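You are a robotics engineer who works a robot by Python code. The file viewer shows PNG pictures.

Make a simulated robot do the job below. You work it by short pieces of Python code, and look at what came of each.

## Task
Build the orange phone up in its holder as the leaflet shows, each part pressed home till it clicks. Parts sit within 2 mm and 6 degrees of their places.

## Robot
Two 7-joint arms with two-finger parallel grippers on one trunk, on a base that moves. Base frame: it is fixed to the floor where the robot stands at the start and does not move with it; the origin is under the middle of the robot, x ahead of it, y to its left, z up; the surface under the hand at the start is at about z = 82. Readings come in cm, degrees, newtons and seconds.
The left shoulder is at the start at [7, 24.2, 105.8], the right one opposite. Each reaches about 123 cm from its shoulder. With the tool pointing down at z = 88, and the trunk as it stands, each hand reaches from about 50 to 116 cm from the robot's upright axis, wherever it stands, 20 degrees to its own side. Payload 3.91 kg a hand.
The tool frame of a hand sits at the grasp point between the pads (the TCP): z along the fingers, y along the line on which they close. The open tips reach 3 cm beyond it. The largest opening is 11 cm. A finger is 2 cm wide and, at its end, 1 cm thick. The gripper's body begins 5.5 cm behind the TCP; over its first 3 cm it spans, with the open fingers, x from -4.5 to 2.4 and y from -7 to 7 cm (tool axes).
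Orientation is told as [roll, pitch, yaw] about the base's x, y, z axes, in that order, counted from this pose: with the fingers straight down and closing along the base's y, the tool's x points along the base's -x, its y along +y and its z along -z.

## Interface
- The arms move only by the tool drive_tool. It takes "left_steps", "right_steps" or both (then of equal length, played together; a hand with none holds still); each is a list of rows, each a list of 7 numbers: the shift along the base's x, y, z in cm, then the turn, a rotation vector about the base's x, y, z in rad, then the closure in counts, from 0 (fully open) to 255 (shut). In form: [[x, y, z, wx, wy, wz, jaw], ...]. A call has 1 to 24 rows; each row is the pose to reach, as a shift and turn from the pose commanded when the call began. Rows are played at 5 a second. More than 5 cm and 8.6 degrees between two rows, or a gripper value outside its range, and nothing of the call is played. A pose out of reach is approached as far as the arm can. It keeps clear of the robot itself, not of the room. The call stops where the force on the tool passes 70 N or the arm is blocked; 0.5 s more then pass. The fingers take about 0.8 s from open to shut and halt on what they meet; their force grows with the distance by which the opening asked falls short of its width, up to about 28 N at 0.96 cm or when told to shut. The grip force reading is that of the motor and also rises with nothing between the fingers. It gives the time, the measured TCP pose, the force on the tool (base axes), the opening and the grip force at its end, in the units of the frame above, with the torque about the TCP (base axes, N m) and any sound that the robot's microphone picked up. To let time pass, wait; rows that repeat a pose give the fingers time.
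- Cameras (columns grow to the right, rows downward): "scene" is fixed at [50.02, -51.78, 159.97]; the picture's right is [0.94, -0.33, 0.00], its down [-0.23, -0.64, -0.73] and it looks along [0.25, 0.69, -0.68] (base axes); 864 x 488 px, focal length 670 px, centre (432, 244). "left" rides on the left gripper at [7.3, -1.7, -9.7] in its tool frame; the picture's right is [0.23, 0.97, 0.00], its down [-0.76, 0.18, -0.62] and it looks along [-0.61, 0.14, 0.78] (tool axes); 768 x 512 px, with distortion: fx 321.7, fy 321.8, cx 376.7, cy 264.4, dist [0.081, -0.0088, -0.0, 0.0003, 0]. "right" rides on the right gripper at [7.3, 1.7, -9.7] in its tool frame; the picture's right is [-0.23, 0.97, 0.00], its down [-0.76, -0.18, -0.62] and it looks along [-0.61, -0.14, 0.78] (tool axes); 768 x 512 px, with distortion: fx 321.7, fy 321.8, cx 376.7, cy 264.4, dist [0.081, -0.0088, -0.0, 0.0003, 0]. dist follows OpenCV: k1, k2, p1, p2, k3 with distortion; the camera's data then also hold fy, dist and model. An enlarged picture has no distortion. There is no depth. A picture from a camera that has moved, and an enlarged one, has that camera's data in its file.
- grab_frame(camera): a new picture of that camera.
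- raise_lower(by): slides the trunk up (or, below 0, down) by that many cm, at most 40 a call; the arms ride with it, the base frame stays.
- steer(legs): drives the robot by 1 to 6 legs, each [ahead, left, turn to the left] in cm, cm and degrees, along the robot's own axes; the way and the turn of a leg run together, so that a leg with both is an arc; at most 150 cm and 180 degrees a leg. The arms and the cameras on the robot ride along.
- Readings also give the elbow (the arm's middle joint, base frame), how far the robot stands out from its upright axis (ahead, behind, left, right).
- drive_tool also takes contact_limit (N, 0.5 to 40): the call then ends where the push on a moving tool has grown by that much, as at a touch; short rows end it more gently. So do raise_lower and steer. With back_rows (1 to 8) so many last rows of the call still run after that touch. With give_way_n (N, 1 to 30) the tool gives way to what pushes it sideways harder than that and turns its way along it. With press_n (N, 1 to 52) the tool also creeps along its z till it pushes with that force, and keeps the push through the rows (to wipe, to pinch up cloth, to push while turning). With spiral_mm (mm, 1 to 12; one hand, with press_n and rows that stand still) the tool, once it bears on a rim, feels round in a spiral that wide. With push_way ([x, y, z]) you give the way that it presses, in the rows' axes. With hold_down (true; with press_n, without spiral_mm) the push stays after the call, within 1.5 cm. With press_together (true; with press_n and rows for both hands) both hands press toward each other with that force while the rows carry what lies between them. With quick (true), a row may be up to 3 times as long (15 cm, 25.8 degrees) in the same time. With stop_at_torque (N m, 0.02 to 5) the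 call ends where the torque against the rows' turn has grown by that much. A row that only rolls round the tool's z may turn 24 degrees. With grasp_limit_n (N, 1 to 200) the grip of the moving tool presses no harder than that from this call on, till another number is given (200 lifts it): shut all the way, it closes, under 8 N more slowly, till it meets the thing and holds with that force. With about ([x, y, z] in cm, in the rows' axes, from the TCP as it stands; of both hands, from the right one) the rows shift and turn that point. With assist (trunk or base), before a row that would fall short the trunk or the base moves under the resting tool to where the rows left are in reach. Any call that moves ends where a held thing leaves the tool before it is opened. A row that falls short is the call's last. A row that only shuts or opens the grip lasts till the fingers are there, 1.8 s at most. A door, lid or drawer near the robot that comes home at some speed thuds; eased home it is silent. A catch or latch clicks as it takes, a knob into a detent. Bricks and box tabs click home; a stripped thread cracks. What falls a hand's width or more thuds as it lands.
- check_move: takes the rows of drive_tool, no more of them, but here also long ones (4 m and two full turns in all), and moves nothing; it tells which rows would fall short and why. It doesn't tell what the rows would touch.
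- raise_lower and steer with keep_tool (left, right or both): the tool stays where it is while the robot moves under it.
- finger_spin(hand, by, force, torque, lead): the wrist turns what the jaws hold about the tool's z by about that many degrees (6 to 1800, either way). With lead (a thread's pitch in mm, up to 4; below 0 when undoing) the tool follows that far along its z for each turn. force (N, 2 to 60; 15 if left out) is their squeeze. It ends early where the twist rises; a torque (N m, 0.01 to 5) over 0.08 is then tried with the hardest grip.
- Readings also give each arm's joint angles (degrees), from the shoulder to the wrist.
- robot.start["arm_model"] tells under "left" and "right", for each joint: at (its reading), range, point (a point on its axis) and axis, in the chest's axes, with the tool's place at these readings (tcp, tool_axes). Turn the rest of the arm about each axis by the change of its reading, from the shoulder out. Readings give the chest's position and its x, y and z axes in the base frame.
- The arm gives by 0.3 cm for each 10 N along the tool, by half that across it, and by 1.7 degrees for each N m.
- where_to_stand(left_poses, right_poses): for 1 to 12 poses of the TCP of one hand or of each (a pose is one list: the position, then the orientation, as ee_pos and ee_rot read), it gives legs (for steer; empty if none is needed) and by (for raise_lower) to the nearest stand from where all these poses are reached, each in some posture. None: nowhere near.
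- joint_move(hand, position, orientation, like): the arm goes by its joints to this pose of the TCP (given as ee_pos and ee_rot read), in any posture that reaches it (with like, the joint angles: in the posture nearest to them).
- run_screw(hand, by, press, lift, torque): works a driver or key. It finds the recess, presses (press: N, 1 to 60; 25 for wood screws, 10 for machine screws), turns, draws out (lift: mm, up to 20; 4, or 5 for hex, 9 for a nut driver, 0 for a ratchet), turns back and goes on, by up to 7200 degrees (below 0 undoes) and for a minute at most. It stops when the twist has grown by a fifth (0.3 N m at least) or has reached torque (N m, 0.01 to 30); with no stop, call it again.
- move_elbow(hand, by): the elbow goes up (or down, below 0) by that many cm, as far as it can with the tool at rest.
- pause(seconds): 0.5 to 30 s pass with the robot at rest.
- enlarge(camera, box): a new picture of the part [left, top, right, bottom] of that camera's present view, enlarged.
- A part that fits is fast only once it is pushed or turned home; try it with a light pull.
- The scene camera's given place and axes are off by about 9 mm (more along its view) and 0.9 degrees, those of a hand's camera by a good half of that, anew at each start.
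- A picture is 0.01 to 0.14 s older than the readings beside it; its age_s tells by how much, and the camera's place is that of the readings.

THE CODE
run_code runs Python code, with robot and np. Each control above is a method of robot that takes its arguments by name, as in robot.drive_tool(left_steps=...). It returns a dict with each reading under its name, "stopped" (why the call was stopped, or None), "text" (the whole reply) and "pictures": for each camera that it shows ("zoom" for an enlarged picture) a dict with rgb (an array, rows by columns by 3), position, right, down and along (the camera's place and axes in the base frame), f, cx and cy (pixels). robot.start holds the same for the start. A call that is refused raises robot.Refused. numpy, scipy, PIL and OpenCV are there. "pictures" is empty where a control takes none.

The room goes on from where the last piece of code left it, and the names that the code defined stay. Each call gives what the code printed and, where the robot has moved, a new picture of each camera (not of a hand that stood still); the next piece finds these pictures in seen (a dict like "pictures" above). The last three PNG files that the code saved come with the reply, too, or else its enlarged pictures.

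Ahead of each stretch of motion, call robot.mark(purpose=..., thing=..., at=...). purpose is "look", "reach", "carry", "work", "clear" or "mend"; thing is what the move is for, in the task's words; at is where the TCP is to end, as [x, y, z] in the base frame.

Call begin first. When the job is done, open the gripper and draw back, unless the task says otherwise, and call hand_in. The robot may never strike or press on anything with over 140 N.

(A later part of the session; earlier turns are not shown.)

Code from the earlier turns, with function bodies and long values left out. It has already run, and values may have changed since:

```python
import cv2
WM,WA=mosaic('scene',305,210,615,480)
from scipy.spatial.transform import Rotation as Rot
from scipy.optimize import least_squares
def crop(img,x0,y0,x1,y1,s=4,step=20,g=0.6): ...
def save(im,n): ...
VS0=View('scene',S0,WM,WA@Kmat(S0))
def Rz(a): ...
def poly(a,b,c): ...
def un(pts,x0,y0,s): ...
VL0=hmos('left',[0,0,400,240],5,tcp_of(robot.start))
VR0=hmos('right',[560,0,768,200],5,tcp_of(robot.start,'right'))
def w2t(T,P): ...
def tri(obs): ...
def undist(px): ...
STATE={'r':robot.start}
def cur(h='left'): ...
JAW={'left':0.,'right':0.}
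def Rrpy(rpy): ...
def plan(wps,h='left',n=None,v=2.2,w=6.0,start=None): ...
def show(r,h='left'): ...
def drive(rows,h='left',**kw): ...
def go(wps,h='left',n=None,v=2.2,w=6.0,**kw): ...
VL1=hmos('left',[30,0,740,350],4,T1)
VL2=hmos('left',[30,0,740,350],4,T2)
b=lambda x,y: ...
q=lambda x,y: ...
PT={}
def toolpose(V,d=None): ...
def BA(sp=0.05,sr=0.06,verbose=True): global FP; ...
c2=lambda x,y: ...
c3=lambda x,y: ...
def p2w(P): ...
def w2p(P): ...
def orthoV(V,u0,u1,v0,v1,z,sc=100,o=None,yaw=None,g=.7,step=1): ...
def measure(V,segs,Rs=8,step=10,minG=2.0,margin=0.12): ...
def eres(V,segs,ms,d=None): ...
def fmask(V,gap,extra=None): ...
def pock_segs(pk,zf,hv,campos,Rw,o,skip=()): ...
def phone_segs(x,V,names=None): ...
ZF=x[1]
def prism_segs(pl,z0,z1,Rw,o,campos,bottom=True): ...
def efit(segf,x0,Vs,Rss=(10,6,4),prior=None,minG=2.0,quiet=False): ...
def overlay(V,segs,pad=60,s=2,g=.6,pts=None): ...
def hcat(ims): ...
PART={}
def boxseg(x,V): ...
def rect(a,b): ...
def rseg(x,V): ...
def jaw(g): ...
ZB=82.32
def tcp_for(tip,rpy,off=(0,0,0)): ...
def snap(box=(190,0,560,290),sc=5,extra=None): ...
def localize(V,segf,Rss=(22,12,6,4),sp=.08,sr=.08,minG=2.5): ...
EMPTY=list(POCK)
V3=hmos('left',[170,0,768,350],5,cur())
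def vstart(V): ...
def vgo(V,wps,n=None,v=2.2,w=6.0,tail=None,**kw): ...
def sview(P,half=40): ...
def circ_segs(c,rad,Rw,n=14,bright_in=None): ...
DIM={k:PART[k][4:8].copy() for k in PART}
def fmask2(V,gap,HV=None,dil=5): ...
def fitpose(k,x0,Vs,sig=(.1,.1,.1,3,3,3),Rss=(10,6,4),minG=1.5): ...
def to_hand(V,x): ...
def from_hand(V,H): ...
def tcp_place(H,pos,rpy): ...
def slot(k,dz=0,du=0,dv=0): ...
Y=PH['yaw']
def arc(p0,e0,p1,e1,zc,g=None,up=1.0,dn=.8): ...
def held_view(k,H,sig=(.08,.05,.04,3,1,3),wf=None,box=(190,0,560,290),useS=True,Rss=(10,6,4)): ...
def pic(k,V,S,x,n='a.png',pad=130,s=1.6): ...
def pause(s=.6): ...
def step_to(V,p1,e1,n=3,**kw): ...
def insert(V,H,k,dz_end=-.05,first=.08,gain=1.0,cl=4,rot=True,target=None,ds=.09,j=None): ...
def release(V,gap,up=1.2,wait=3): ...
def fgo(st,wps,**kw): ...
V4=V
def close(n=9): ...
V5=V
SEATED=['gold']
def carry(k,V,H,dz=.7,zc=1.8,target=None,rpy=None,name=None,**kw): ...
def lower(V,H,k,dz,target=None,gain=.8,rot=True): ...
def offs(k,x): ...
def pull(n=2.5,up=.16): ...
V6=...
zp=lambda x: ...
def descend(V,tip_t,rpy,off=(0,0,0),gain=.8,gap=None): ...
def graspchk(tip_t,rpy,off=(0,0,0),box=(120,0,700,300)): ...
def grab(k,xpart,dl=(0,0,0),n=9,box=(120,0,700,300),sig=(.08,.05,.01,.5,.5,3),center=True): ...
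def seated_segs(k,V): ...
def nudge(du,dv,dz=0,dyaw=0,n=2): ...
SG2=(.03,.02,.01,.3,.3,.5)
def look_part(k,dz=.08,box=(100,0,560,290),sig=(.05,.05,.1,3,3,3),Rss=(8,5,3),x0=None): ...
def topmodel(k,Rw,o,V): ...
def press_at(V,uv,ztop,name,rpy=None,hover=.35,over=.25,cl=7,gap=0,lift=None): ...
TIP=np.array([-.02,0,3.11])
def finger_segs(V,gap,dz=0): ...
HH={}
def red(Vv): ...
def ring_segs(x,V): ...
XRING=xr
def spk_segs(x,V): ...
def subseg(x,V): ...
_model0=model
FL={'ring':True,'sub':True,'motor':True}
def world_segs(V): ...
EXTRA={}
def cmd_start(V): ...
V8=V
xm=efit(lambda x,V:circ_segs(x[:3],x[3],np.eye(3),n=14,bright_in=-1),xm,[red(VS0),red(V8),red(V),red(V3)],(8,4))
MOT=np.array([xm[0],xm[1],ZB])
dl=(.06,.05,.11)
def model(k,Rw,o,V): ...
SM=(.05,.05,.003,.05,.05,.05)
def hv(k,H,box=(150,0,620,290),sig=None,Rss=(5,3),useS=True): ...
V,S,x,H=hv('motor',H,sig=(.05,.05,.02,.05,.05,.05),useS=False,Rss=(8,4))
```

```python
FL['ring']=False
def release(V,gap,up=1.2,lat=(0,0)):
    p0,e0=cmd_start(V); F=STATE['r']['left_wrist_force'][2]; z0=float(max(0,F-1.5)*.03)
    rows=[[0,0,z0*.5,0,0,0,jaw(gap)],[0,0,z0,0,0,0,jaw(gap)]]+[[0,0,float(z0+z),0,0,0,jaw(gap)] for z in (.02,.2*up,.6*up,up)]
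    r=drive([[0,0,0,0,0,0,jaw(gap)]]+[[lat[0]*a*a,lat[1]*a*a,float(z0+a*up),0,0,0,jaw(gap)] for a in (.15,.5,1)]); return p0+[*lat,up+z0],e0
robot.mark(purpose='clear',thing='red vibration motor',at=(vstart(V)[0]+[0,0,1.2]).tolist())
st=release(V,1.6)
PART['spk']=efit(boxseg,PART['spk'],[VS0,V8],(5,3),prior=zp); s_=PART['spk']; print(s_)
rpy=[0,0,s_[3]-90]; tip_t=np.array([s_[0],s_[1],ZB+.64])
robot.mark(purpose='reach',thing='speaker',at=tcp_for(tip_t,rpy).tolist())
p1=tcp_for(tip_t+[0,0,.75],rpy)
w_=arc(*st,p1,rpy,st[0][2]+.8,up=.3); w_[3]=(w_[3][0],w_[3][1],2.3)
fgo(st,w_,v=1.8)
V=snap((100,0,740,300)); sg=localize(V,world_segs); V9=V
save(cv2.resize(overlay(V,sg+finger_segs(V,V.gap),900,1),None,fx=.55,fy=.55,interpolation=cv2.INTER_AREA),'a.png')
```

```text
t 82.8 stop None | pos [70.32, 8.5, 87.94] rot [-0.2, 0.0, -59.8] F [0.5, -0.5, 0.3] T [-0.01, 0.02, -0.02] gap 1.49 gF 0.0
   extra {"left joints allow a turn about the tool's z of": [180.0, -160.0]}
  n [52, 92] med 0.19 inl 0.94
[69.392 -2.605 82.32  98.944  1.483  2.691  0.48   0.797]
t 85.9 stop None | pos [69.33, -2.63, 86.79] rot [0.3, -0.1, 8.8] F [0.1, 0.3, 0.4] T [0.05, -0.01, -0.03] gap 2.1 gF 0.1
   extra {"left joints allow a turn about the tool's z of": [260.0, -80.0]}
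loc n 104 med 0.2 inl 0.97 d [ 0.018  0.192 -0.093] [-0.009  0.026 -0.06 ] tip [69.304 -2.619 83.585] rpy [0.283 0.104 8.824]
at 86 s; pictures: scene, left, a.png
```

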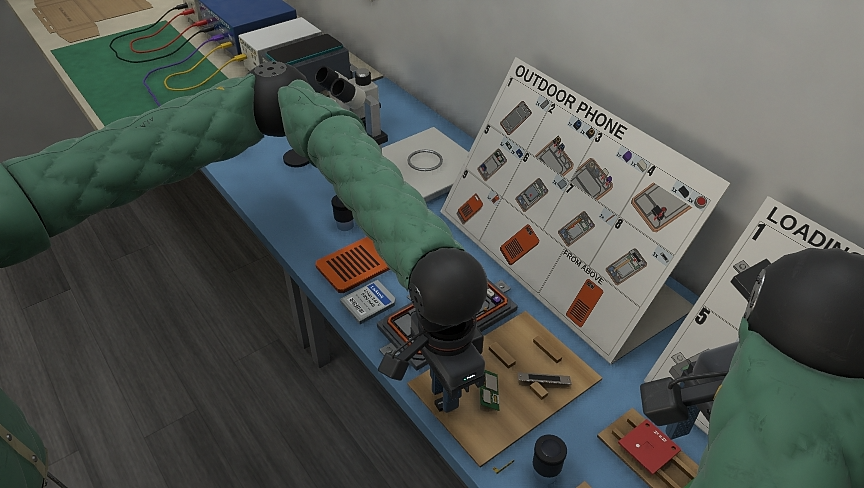

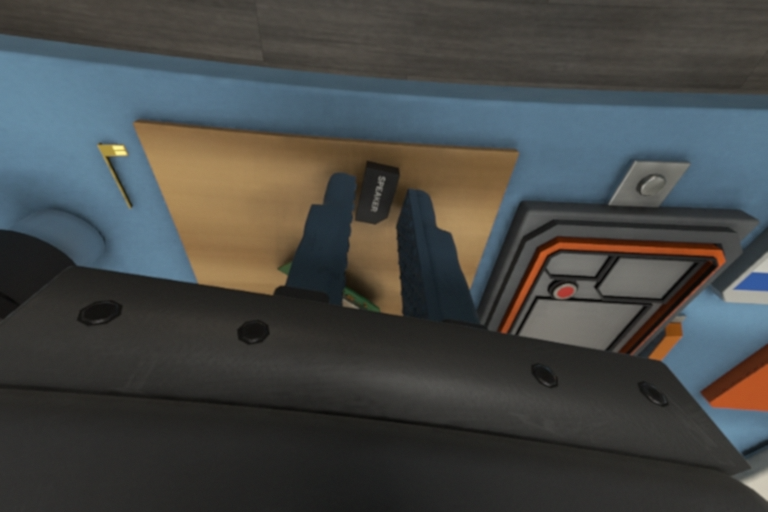

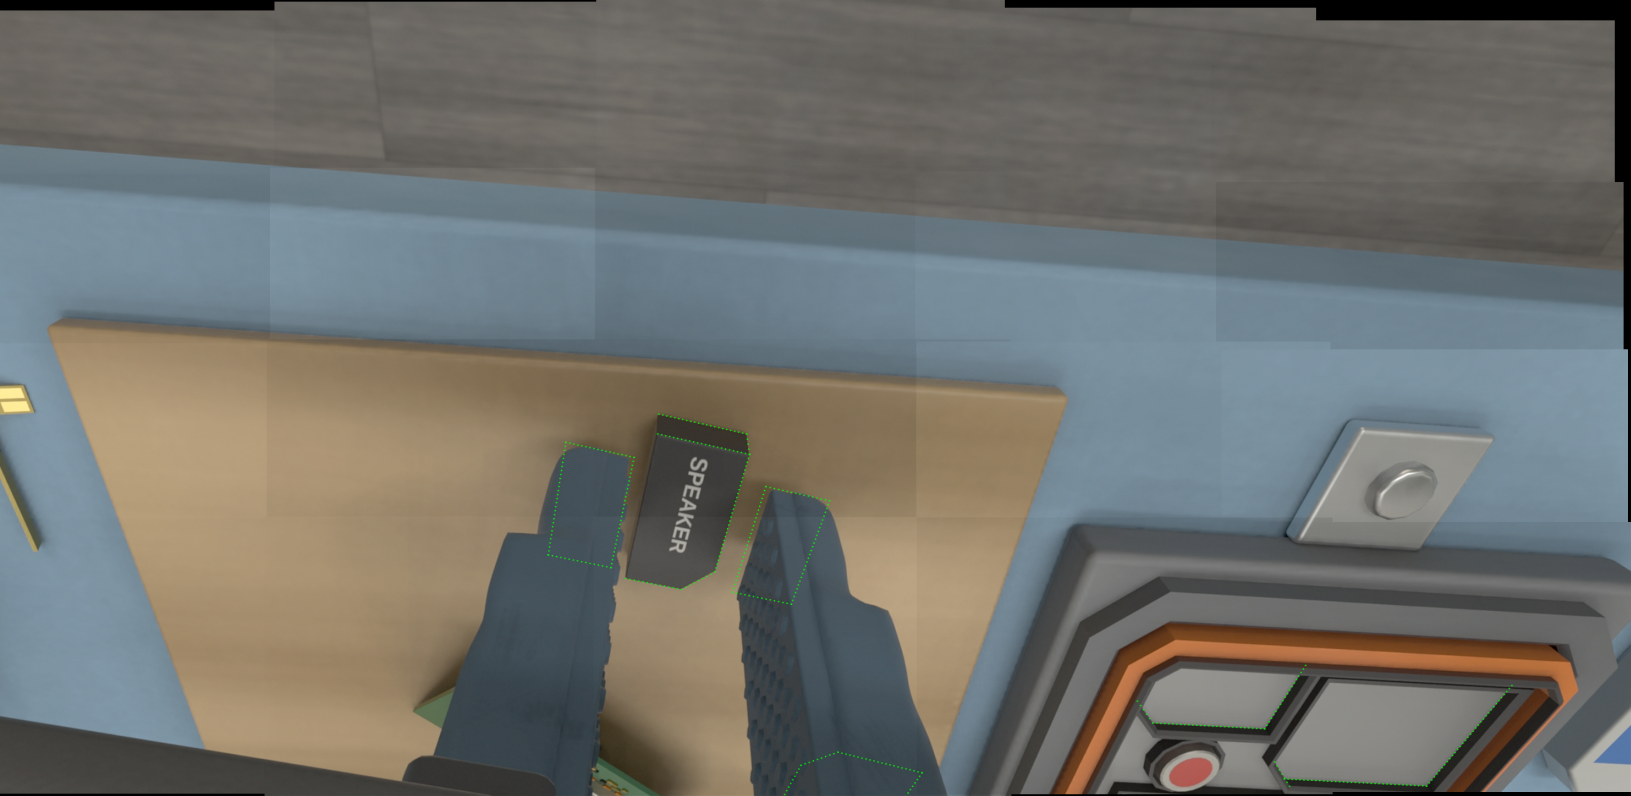

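```python
DIM['spk']=np.array([1.488,2.692,.485,.797])
BX=(200,0,740,300)
descend(V,tip_t,[.1,0,rpy[2]]); V,err=graspchk(tip_t,rpy,box=BX)
dz=-err[2] if abs(err[2])>.04 else 0
print('tip over board',V.tip[2]-ZB,dz)
if dz: drive([[0,0,float(dz*.8),0,0,0,JAW['left']]])
V,S,x,H=grab('spk',[*s_[:3],0,0,s_[3]],box=BX,sig=(.08,.05,.003,.2,.2,3)); print('tips above part bottom',H[0][2]-TIP[2])
if .5<H[0][2]-TIP[2]<.7 and STATE['r']['left_finger_gap']>1.35:
    carry('spk',V,H,dz=.85,name='speaker',zc=1.4,up=1.5)
    V,S,x,H=hv('spk',H)
    if np.abs(offs('spk',x)[:2]).max()<.25:
        lower(V,H,'spk',.36,gain=.8)
        V,S,x,H=hv('spk',H)
pic('spk',V,S,x,s=1.3)
```

```text
t 86.9 stop None | pos [69.37, -2.44, 86.23] rot [-0.3, -0.3, 8.8] F [0.7, -0.3, 0.2] T [0.03, 0.04, 0.0] gap 2.1 gF 0.1
   extra {"left joints allow a turn about the tool's z of": [260.0, -80.0]}
loc n 90 med 0.14 inl 0.97 d [-0.014  0.01  -0.043] [-0.08   0.081 -0.163] tip [69.41  -2.594 82.995] rpy [-0.254 -0.201  8.804]
err [0.019 0.008 0.035]
tip over board 0.6753645025822692 0
t 87.9 stop None | pos [69.38, -2.61, 86.31] rot [-0.1, -0.2, 8.8] F [-0.1, 0.1, 1.3] T [-0.04, -0.03, 0.01] gap 1.43 gF 6.7
   extra {'left_mean force': [-0.06, 0.22, 0.26], 'right_mean force': [0.12, -0.12, -0.28], "left joints allow a turn about the tool's z of": [260.0, -80.0]}
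loc n 38 med 0.06 inl 1.0 d [-0.005  0.002  0.003] [-0.008  0.007 -0.008] tip [69.345 -2.634 82.997] rpy [-0.117 -0.141  8.77 ]
loc n 38 med 0.07 inl 1.0 d [-0.006  0.002  0.003] [-0.008  0.008 -0.008] tip [69.345 -2.634 82.997] rpy [-0.118 -0.141  8.77 ]
  n [45, 17] med 0.21 inl 0.99
part [69.28  -2.653 82.32  -0.131  0.043 98.357] in hand [ 0.049 -0.007  3.787] moved [ 0.117 -0.007 -0.   ] [ 0.045 -0.129  0.587]
offset from seat (u,v,z) [ -2.918 -10.22   -1.133] yaw 80.27
tips above part bottom 0.6769853438163556
[-0.118 -0.141  8.77 ] [ -0.073  -0.01  -71.498] 15 every row is in reach
t 91.3 stop None | pos [69.06, 7.84, 88.24] rot [-0.2, 0.1, -71.1] F [0.0, 0.2, -0.1] T [0.0, 0.0, 0.01] gap 1.42 gF 8.3
   extra {"left joints allow a turn about the tool's z of": [170.0, -170.0]}
loc n 156 med 0.2 inl 0.9 d [-0.003  0.104 -0.117] [ 0.043  0.023 -0.016] tip [68.953  7.887 85.075] rpy [ -0.377   0.139 -71.073]
  n [44, 10] med 0.18 inl 0.94
part [68.921  7.948 84.398  0.294  0.375 18.687] in hand [ 0.046 -0.006  3.787] moved [-0.003  0.002  0.   ] [ 0.069  0.146 -0.172]
offset from seat (u,v,z) [ 0.033 -0.032  0.946] yaw 0.6
cmd [-0.033  0.016 -0.586] -0.4778462710532921
t 92.3 stop None | pos [68.98, 7.89, 87.69] rot [-0.4, 0.2, -71.5] F [-0.4, -0.3, 0.1] T [0.0, -0.02, -0.01] gap 1.42 gF 8.1
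   extra {"left joints allow a turn about the tool's z of": [170.0, -170.0]}
loc n 137 med 0.18 inl 0.88 d [-0.012  0.189  0.031] [ 0.102  0.126 -0.017] tip [68.893  7.878 84.501] rpy [ -0.534   0.289 -71.563]
  n [44, 9] med 0.14 inl 0.94
part [68.867  7.94  83.824  0.342  0.515 18.407] in hand [0.043 0.001 3.788] moved [-0.002  0.007  0.001] [-0.016 -0.103 -0.208]
offset from seat (u,v,z) [-0.022 -0.023  0.371] yaw 0.32
at 92 s; pictures: scene, left, a.png
```

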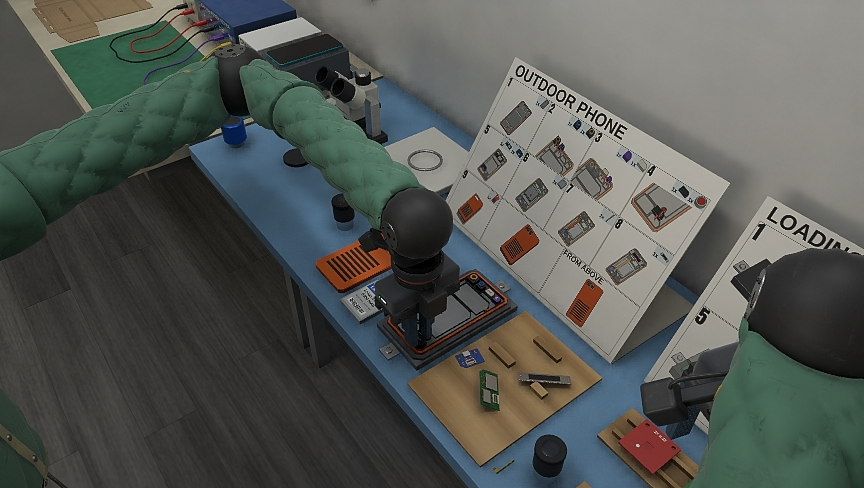

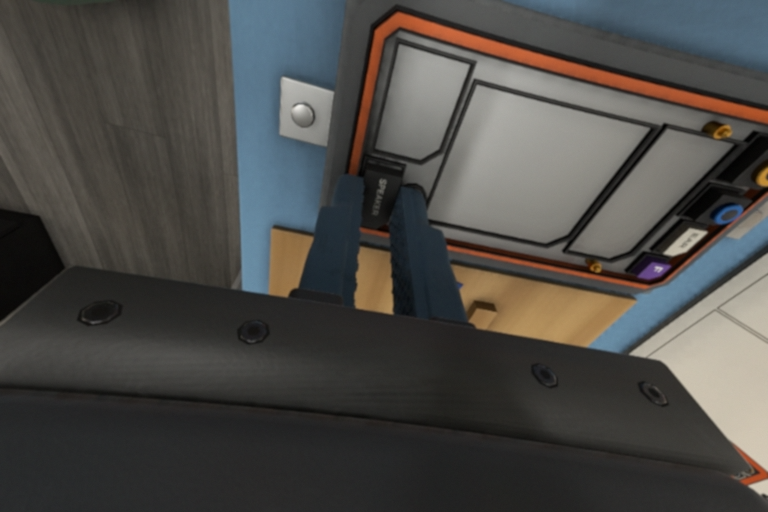

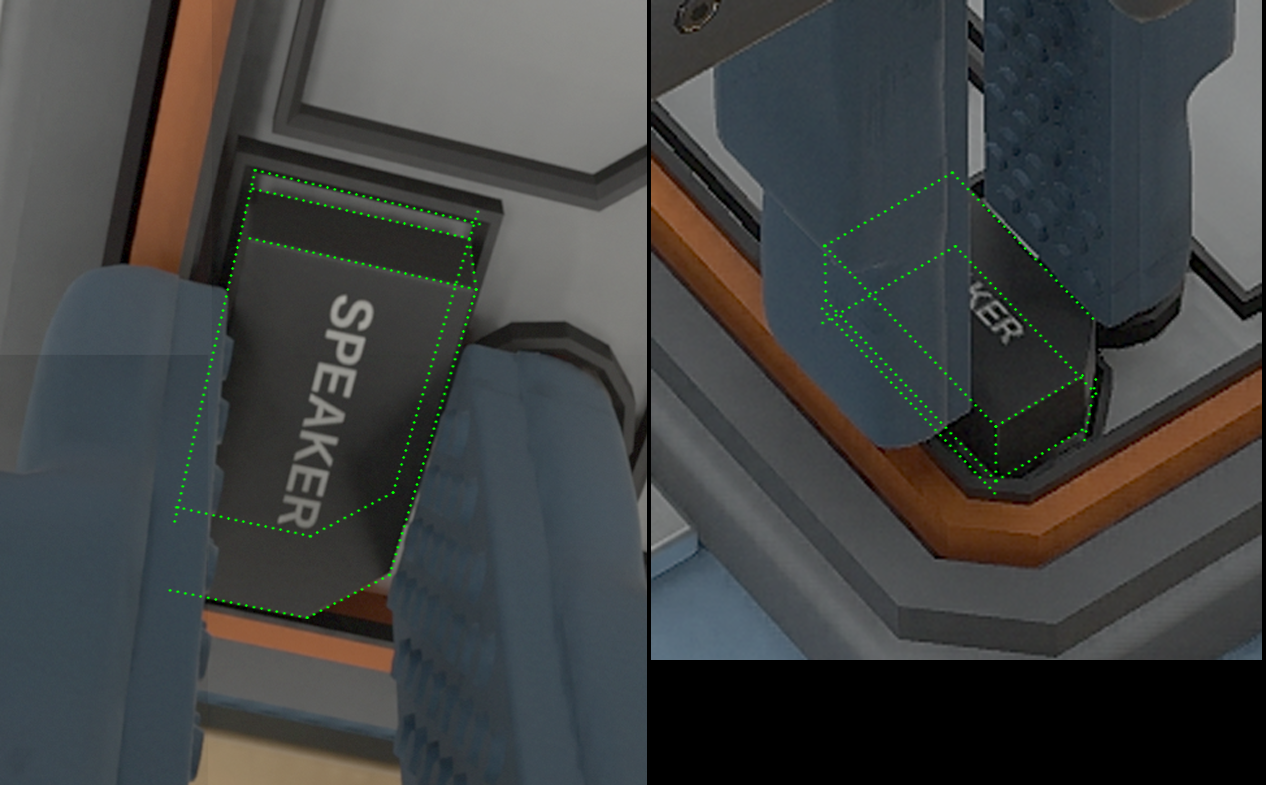

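```python
robot.mark(purpose='work',thing='speaker',at=tcp_place(H,slot('spk'),[0,0,Y])[0].tolist())
r=insert(V,H,'spk',first=.05,gain=.7,dz_end=-.2,cl=8,ds=.08)
V,S,x,H=hv('spk',H,sig=(.03,.02,.03,.5,2,.5),Rss=(7,4)); print(V.tip[2]-ZF); pic('spk',V,S,x,s=1.1)
# green board and shield crops
save(crop(WM,1020,930,1200,1230,4),'b.png')
print(V3.img.shape,V5.img.shape)
save(hcat([crop(V3.img,1380,0,2300,600,1,50,.7),crop(V5.img,850,0,2000,600,1,50,.7)]),'c.png')
```

```text
lat [0.009 0.02 ] down -0.5712053275426967
t 94.3 stop None | pos [68.97, 8.03, 87.22] rot [0.1, -0.1, -71.9] F [-0.5, 0.0, 2.1] T [-0.02, 0.0, -0.01] gap 1.43 gF 8.2
   extra {"left joints allow a turn about the tool's z of": [170.0, -170.0], 'heard': 'snap'}
   !! heard: snap
loc n 133 med 0.17 inl 0.88 d [-0.147  0.308  0.008] [ 0.145 -0.052 -0.021] tip [68.889  7.913 84.14 ] rpy [ -0.243   0.014 -71.994]
  n [43, 8] med 0.27 inl 0.93
part [68.861  7.934 83.474 -0.573  0.786 17.801] in hand [ 0.008 -0.017  3.776] moved [-0.036 -0.019 -0.012] [ 0.564 -0.639  0.169]
offset from seat (u,v,z) [-0.029 -0.027  0.022] yaw -0.29
0.6876671990817584
(1694, 2851, 3) (1447, 2657, 3)
at 94 s; pictures: scene, left, a.png, b.png
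```

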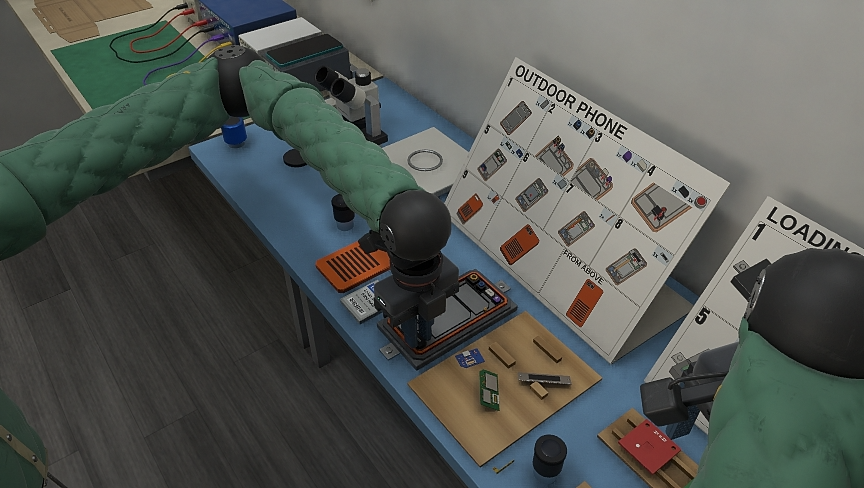

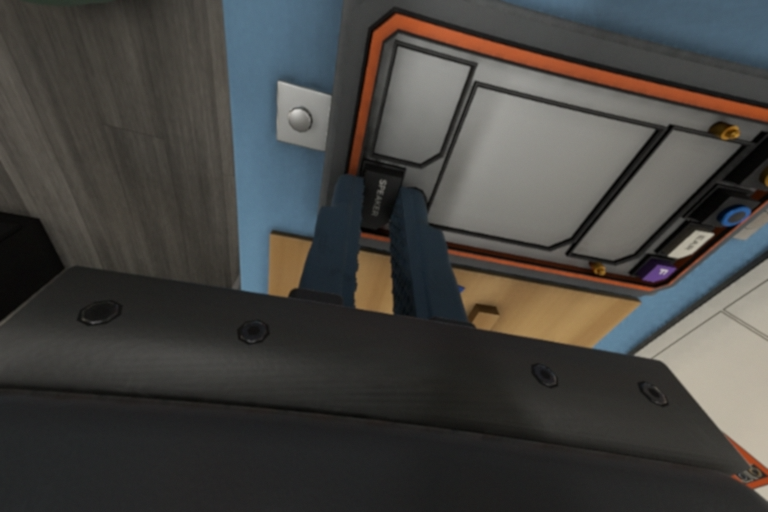

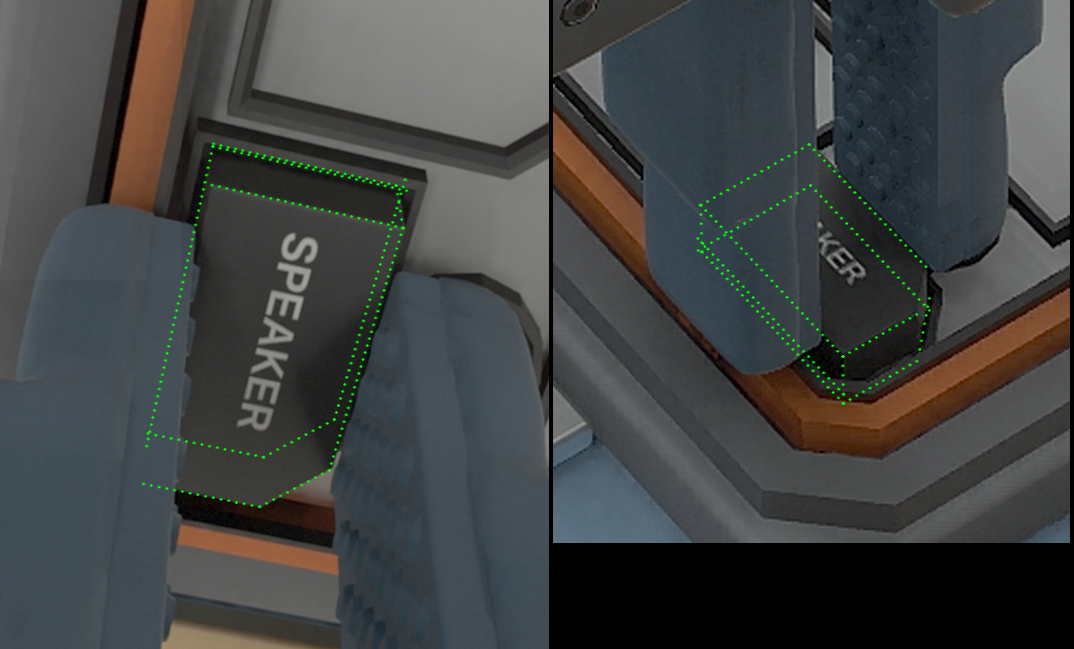

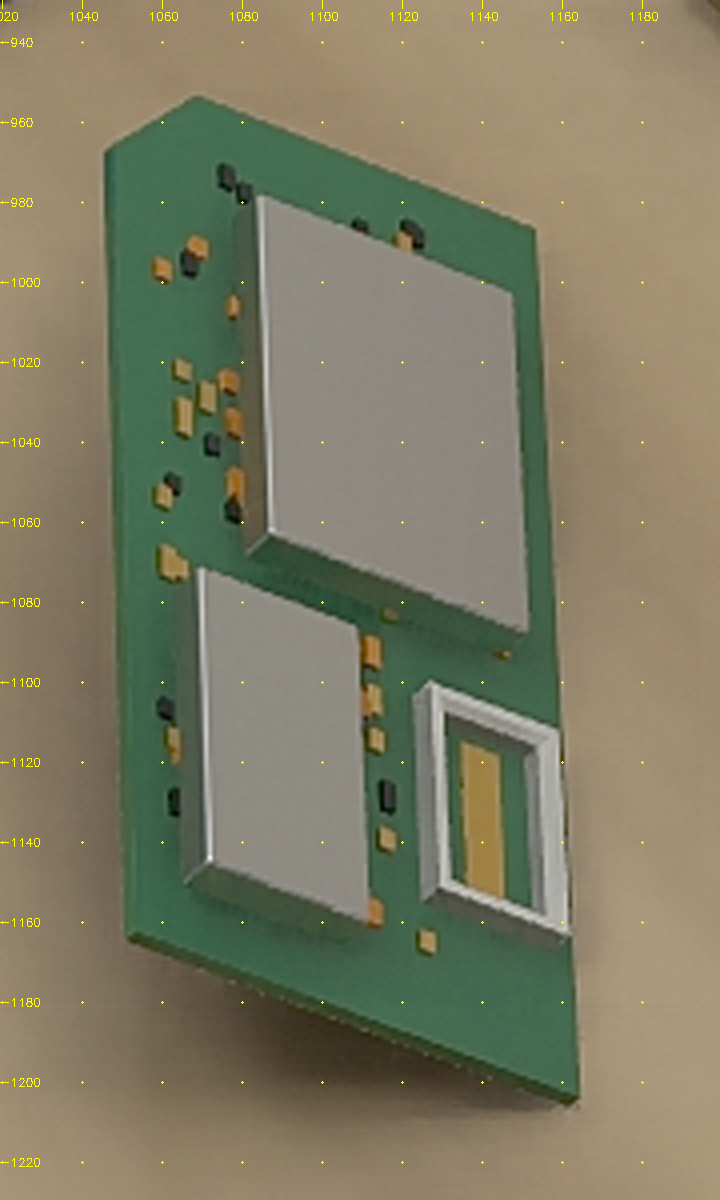

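```python
pk=un({0:(131,931),1:(110,152),2:(199,95),3:(536,229),4:(580,1098)},1020,930,4)
pl=poly(3,6,.6)
s=least_squares(lambda x:(VS0.proj(np.c_[pl,np.full(5,.12)]@Rrpy(x[3:]).as_matrix().T+x[:3])-np.array([pk[i] for i in range(5)])).ravel(),[75.5,-3,82.9,0,-20,155]); print(s.x,s.cost)
def box_at(q_,Rw,o,cp,z0=.12,bottom=False): return prism_segs(rect(q_[2],q_[3])+q_[:2],z0,q_[4],Rw,o,cp,bottom=bottom)
def topedges(pl,z,Rw,o,bd=None):
    T=np.c_[pl,np.full(len(pl),z)]@Rw.T+o; out=[]
    for i in range(len(pl)):
        P0,P1=T[i],T[(i+1)%len(pl)]; nin=np.cross(P1-P0,Rw[:,2]); out.append((P0,P1,None if bd is None else bd*nin/np.linalg.norm(nin)))
    return out
Vs=[VS0,V3,V4,V5,VL0]
xg=efit(lambda x,V:prism_segs(poly(*x[6:9]),0,.12,Rrpy(x[3:6]).as_matrix(),x[:3],V.pose()[1],bottom=False),np.r_[s.x,3,6,.6],Vs,(30,14,6,3)); print(xg)
Rg=Rrpy(xg[3:6]).as_matrix()
def onplane(V,px,Rw,o,z):
    c,d=V.ray(px); c=(c-o)@Rw; d=d@Rw; return c+d*((z-c[2])/d[:,2:])
CANS={}
for n,pts,h in (('can1',[(261,195),(513,293),(529,632),(272,529)],.36),('can2',[(202,567),(357,628),(369,923),(211,860)],.36),('sock',[(430,680),(559,731),(569,934),(439,880)],.3)):
    P=onplane(VS0,np.array(list(un(dict(enumerate(pts)),1020,930,4).values())),Rg,xg[:3],h)
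    q0=[*P.mean(0)[:2],(P[0,0]+P[3,0]-P[1,0]-P[2,0])/2,(P[2,1]+P[3,1]-P[0,1]-P[1,1])/2,h]
    CANS[n]=efit(lambda q_,V:box_at(q_,Rg,xg[:3],V.pose()[1]),q0,[VS0,V3,V4,V5],(8,4,3)); print(n,np.array(q0),CANS[n])
print(np.c_[poly(*xg[6:9]),np.zeros(5)]@Rg.T+xg[:3])
def main_model(Rw,o,V):
    cp=V.pose()[1]; return prism_segs(poly(*xg[6:9]),0,.12,Rw,o,cp,bottom=False)+sum([box_at(CANS[n],Rw,o,cp) for n in CANS],[])
save(hcat([overlay(VS0,main_model(Rg,xg[:3],VS0),20,2.5),overlay(V5,main_model(Rg,xg[:3],V5),30,1.1)]),'a.png')
save(hcat([overlay(V3,main_model(Rg,xg[:3],V3),30,1),overlay(V8,main_model(Rg,xg[:3],V8),100,1)]),'b.png')
```

```text
[ 75.669  -2.77   83.104   0.093 -29.602 159.11 ] 1.434208487456188
  n [51, 35, 28, 56, 16] med 0.26 inl 0.89
[ 75.679  -2.726  83.075  -0.285 -30.755 159.524   3.105   6.014   0.682]
  n [28, 42, 51, 53] med 0.28 inl 0.97
can1 [-0.267 -1.051  1.786  2.363  0.36 ] [-0.225 -1.017  1.813  2.37   0.417]
  n [22, 0, 28, 42] med 0.16 inl 1.0
can2 [0.597 1.563 1.069 1.978 0.36 ] [0.63  1.601 1.107 1.999 0.413]
  n [16, 0, 39, 38] med 0.13 inl 0.96
sock [-0.927  1.378  0.895  1.361  0.3  ] [-0.93   1.409  0.894  1.4    0.327]
[[73.37  -5.074 83.856]
 [75.248 -0.083 83.879]
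 [76.036  0.35  83.533]
 [77.987 -0.379 82.294]
 [75.869 -6.007 82.268]]
at 94 s; pictures: a.png, b.png
```

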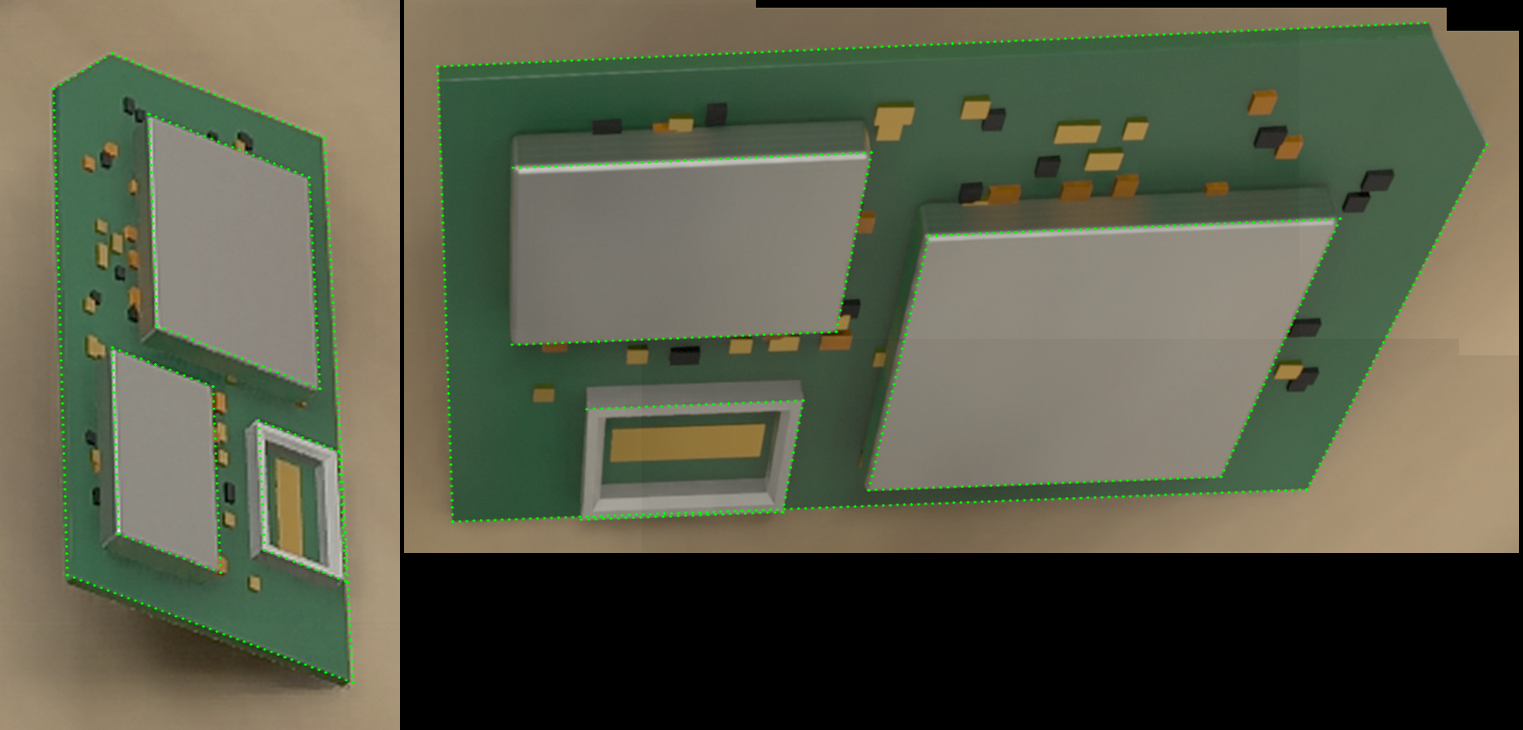

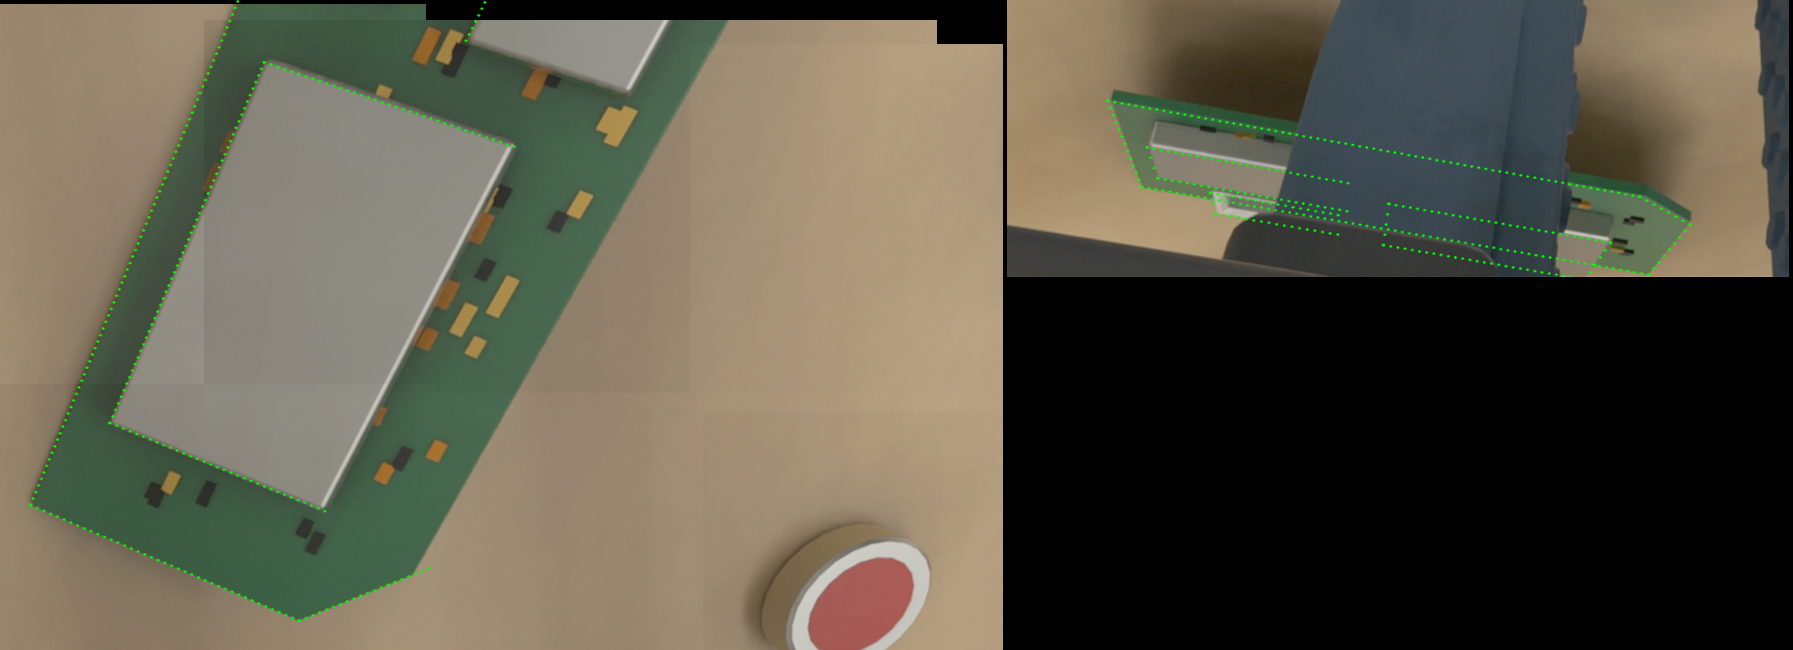

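```python
def sil_segs(pl,z0,z1,Rw,o,cp):
    n=len(pl); out=[]
    for i in range(n):
        t=pl[(i+1)%n]-pl[i]; no=Rw@np.array([-t[1],t[0],0]); z=z0 if no@(cp-(Rw@[*pl[i],0]+o))>0 else z1
        out.append((Rw@[*pl[i],z]+o,Rw@[*pl[(i+1)%n],z]+o,None))
    return out
xg=efit(lambda x,V:sil_segs(poly(*x[6:9]),0,.12,Rrpy(x[3:6]).as_matrix(),x[:3],V.pose()[1]),np.r_[xg[:3]-Rg@[.05,0,0],xg[3:6],3,6,.6],[VS0,V3,V4,V5,VL0,V8],(8,5,3)); print(xg); Rg=Rrpy(xg[3:6]).as_matrix()
for n in CANS:
    CANS[n]=efit(lambda q_,V:box_at(q_,Rg,xg[:3],V.pose()[1]),CANS[n]+[.04,0,0,0,0],[VS0,V3,V4,V5],(6,4,3)); print(n,CANS[n])
print(np.c_[poly(*xg[6:9]),np.zeros(5)]@Rg.T+xg[:3])
# blue board details
sb=PART['sub']=efit(lambda x,V:sil_segs(poly(*x[4:7]),0,x[7],Rz(x[3]),x[:3],V.pose()[1]),PART['sub'],[VS0,VL0,VL1,VL2,V3,V6],(5,3),prior=zp); print(sb); Rs_=Rz(sb[3])
SUB={}
for n,pts,h in (('usb',[q(347,270),q(419,241),q(434,305),q(362,336)],.44),('sock',[q(293,148),q(402,96),q(420,175),q(314,224)],.32)):
    P=onplane(VL2,np.array(pts,float),Rs_,sb[:3],h); q0=[*P.mean(0)[:2],*np.ptp(P,axis=0)[:2],h]
    SUB[n]=efit(lambda q_,V:box_at(q_,Rs_,sb[:3],V.pose()[1]),q0,[VS0,VL1,VL2,V3],(6,4,3)); print(n,SUB[n])
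# shield
h1,h2=PT['h1'],PT['h2']; dv=h1-h2; yaw=np.degrees(np.arctan2(dv[1],dv[0]))-90; print(np.linalg.norm(dv),yaw)
A_=tri([(VS0,b(696,395)),(VL1,(322,267))]); B_=tri([(VS0,b(699,442)),(VL1,(165,157))]); print(A_,B_,np.linalg.norm(A_[0]-B_[0]))
du=A_[0]-B_[0]; pit=-np.degrees(np.arcsin(du[2]/np.linalg.norm(du)))
xsd=efit(lambda x,V:sil_segs(rect(*x[6:8]),-x[8],0,Rrpy(x[3:6]).as_matrix(),x[:3],V.pose()[1]),np.r_[(h1+h2)/2,0,pit,yaw,np.linalg.norm(du),7.4,.08],[VS0,VL0,VL1,V3,V4,V5,VR0],(14,8,5,3)); print(xsd)
Rsd=Rrpy(xsd[3:6]).as_matrix(); print(np.c_[rect(*xsd[6:8]),np.full(4,-xsd[8])]@Rsd.T+xsd[:3]); print((h1-xsd[:3])@Rsd,(h2-xsd[:3])@Rsd)
def e_of(Rw,psi): return Rot.from_matrix(Rw@Rz(psi)).as_euler('xyz',degrees=True)
rpy=e_of(Rg,-90); GP=np.array([CANS['can1'][0],-.85,.25]); tip_t=Rg@GP+xg[:3]; nrm=Rg[:,2]; print(rpy,tip_t)
st=(vstart(V)[0]+[0,0,1.2],vstart(V)[1]); p1=tcp_for(tip_t+.9*nrm,rpy)
def mix(a,b_,t): return np.array(a)*(1-t)+np.array(b_)*t
w_=[(st[0]+[.3,-.5,1],mix(st[1],rpy,.05),None),(mix(st[0],p1+3*nrm,.6)+[0,0,1.6],mix(st[1],rpy,.65),2.7),(p1+2.6*nrm,mix(st[1],rpy,.97),None),(p1+1.2*nrm,rpy,None),(p1,rpy,None)]
rows=plan(w_,v=1.8,w=7.2,start=vstart(V)); print(len(rows),robot.check_move(left_steps=rows)['text'])
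save(hcat([overlay(V5,sil_segs(rect(*xsd[6:8]),-xsd[8],0,Rsd,xsd[:3],V5.pose()[1]),120,1),overlay(V3,sum([box_at(SUB[n],Rs_,sb[:3],V3.pose()[1]) for n in SUB],[]),170,1.5)]),'a.png')
```

```text
n [41, 44, 40, 67, 17, 21] med 0.45 inl 0.85
[ 75.712  -2.737  83.047  -0.364 -30.903 159.549   3.033   6.013   0.611]
  n [29, 42, 51, 52] med 0.28 inl 0.96
can1 [-0.18  -1.016  1.817  2.37   0.423]
  n [22, 0, 28, 42] med 0.16 inl 1.0
can2 [0.676 1.602 1.109 1.998 0.42 ]
  n [16, 0, 39, 38] med 0.14 inl 0.96
sock [-0.884  1.41   0.896  1.398  0.337]
[[73.433 -5.096 83.81 ]
 [75.337 -0.041 83.839]
 [76.044  0.348 83.529]
 [77.991 -0.378 82.284]
 [75.871 -6.006 82.252]]
  n [39, 53, 45, 62, 57, 25] med 0.37 inl 0.87
[ 75.377   3.488  82.32  -85.931   2.583   3.59    0.582   0.159]
  n [10, 22, 21, 34] med 0.22 inl 0.97
usb [-0.83  -0.194  0.806  0.986  0.42 ]
  n [16, 26, 31, 44] med 0.11 inl 1.0
sock [ 0.701 -0.199  0.889  1.391  0.33 ]
6.733367323704292 66.08500783177868
(array([80.951, -1.001, 82.36 ]), [0.012, 0.012]) (array([80.125, -2.844, 83.282]), [0.036, 0.036]) 2.2206576592929457
  n [36, 53, 46, 38, 49, 42, 26] med 0.29 inl 0.94
[83.918 -3.403 82.882  0.372 24.621 66.234  2.191  7.398  0.011]
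[[80.936 -0.996 82.437]
 [87.699 -3.996 82.394]
 [86.896 -5.819 83.307]
 [80.133 -2.819 83.35 ]]
[0.003 3.379 0.   ] [-0.    -3.355  0.008]
[30.903 -0.313 69.362] [76.276 -2.042 83.174]
23 every row is in reach
at 94 s; pictures: scene, a.png
```

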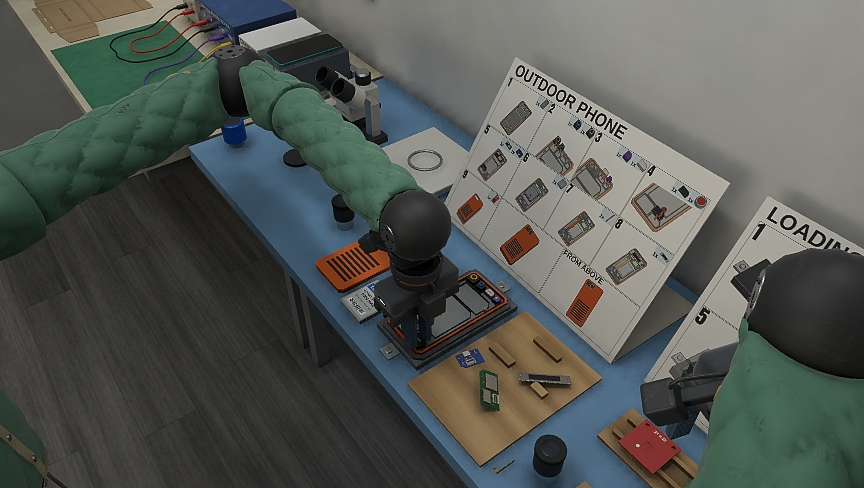

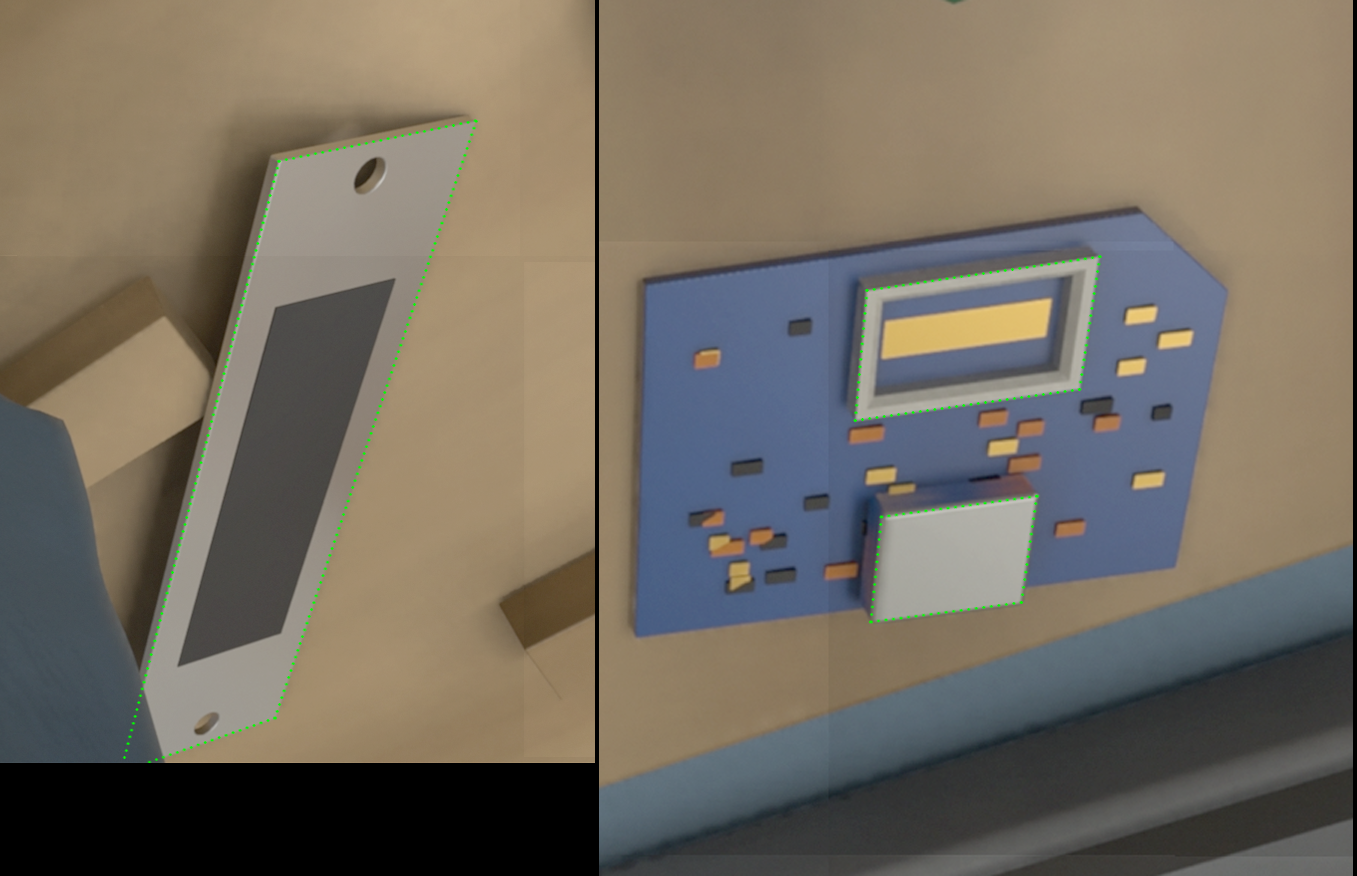

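```python
sh=np.array([.02,.005,0]); XG=np.r_[xg[:3]+Rg@sh,xg[3:6]]
for n in CANS: CANS[n][:2]-=sh[:2]
DIM['main']=np.array([3.0,6.0,.6,.42]); DIM['sub']=np.array([2.6,3.6,.6,.42])
_model1=model
def model(k,Rw,o,V):
    cp=V.pose()[1]
    if k=='main': return sil_segs(poly(3,6,.6),0,.12,Rw,o,cp)+sum([box_at(CANS[n],Rw,o,cp) for n in CANS],[])
    if k=='sub': return sil_segs(poly(2.6,3.6,.6),0,.12,Rw,o,cp)+sum([box_at(SUB[n],Rw,o,cp) for n in SUB],[])
    if k=='shield': return topedges(rect(*xsd[6:8]),0,Rw,o)+topedges(rect(*PATCH[2:4])+PATCH[:2],PATCH[4],Rw,o,bd=-1)
    return _model1(k,Rw,o,V)
PATCH=efit(lambda q_,V:topedges(rect(*q_[2:4])+q_[:2],q_[4],Rsd,xsd[:3],bd=-1),[0,0,1.4,4.4,0],[VS0,VL0,VL1,V3,V4,V5],(12,6,3),minG=4); print(PATCH)
EXTRA['main']=lambda V:model('main',Rg,XG[:3],V); EXTRA['shield']=lambda V:model('shield',Rsd,xsd[:3],V)
EMPTY.remove('spk'); SEATED.append('spk')
robot.mark(purpose='clear',thing='speaker',at=(vstart(V)[0]+[0,0,1.2]).tolist())
st=release(V,2.1)
robot.mark(purpose='reach',thing='green main board',at=tcp_for(tip_t,rpy).tolist())
fgo(st,w_,v=1.8,w=7.2); print(STATE['r']['left_joint angles'])
V=snap((100,0,700,300)); sg=localize(V,world_segs); V10=V
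print((V.tip-XG[:3])@Rg)
save(cv2.resize(overlay(V,sg+finger_segs(V,V.gap),900,1),None,fx=.55,fy=.55,interpolation=cv2.INTER_AREA),'a.png')
```

```text
n [33, 44, 51, 47, 50, 49] med 0.3 inl 0.97
[0.002 0.008 1.418 4.44  0.018]
t 95.7 stop None | pos [68.95, 7.75, 88.2] rot [0.0, 0.0, -71.9] F [0.5, -0.3, 0.9] T [-0.02, 0.0, -0.02] gap 2.04 gF 0.1
   extra {"left joints allow a turn about the tool's z of": [170.0, -170.0]}
t 100.4 stop None | pos [78.3, -2.78, 86.56] rot [31.1, -0.7, 69.4] F [0.9, 0.1, -0.6] T [-0.01, 0.0, 0.01] gap 2.64 gF 0.2
   extra {"left joints allow a turn about the tool's z of": [300.0, -60.0]}
[102.2, 14.8, -109.2, 79.3, 123.8, -100.9, 129.9]
loc n 256 med 0.68 inl 0.81 d [-0.034  0.398 -0.016] [ 0.11  -0.058 -0.091] tip [76.85  -2.208 83.805] rpy [31.376 -0.408 69.359]
[-0.387 -0.905  1.098]
at 100 s; pictures: scene, left, a.png
```

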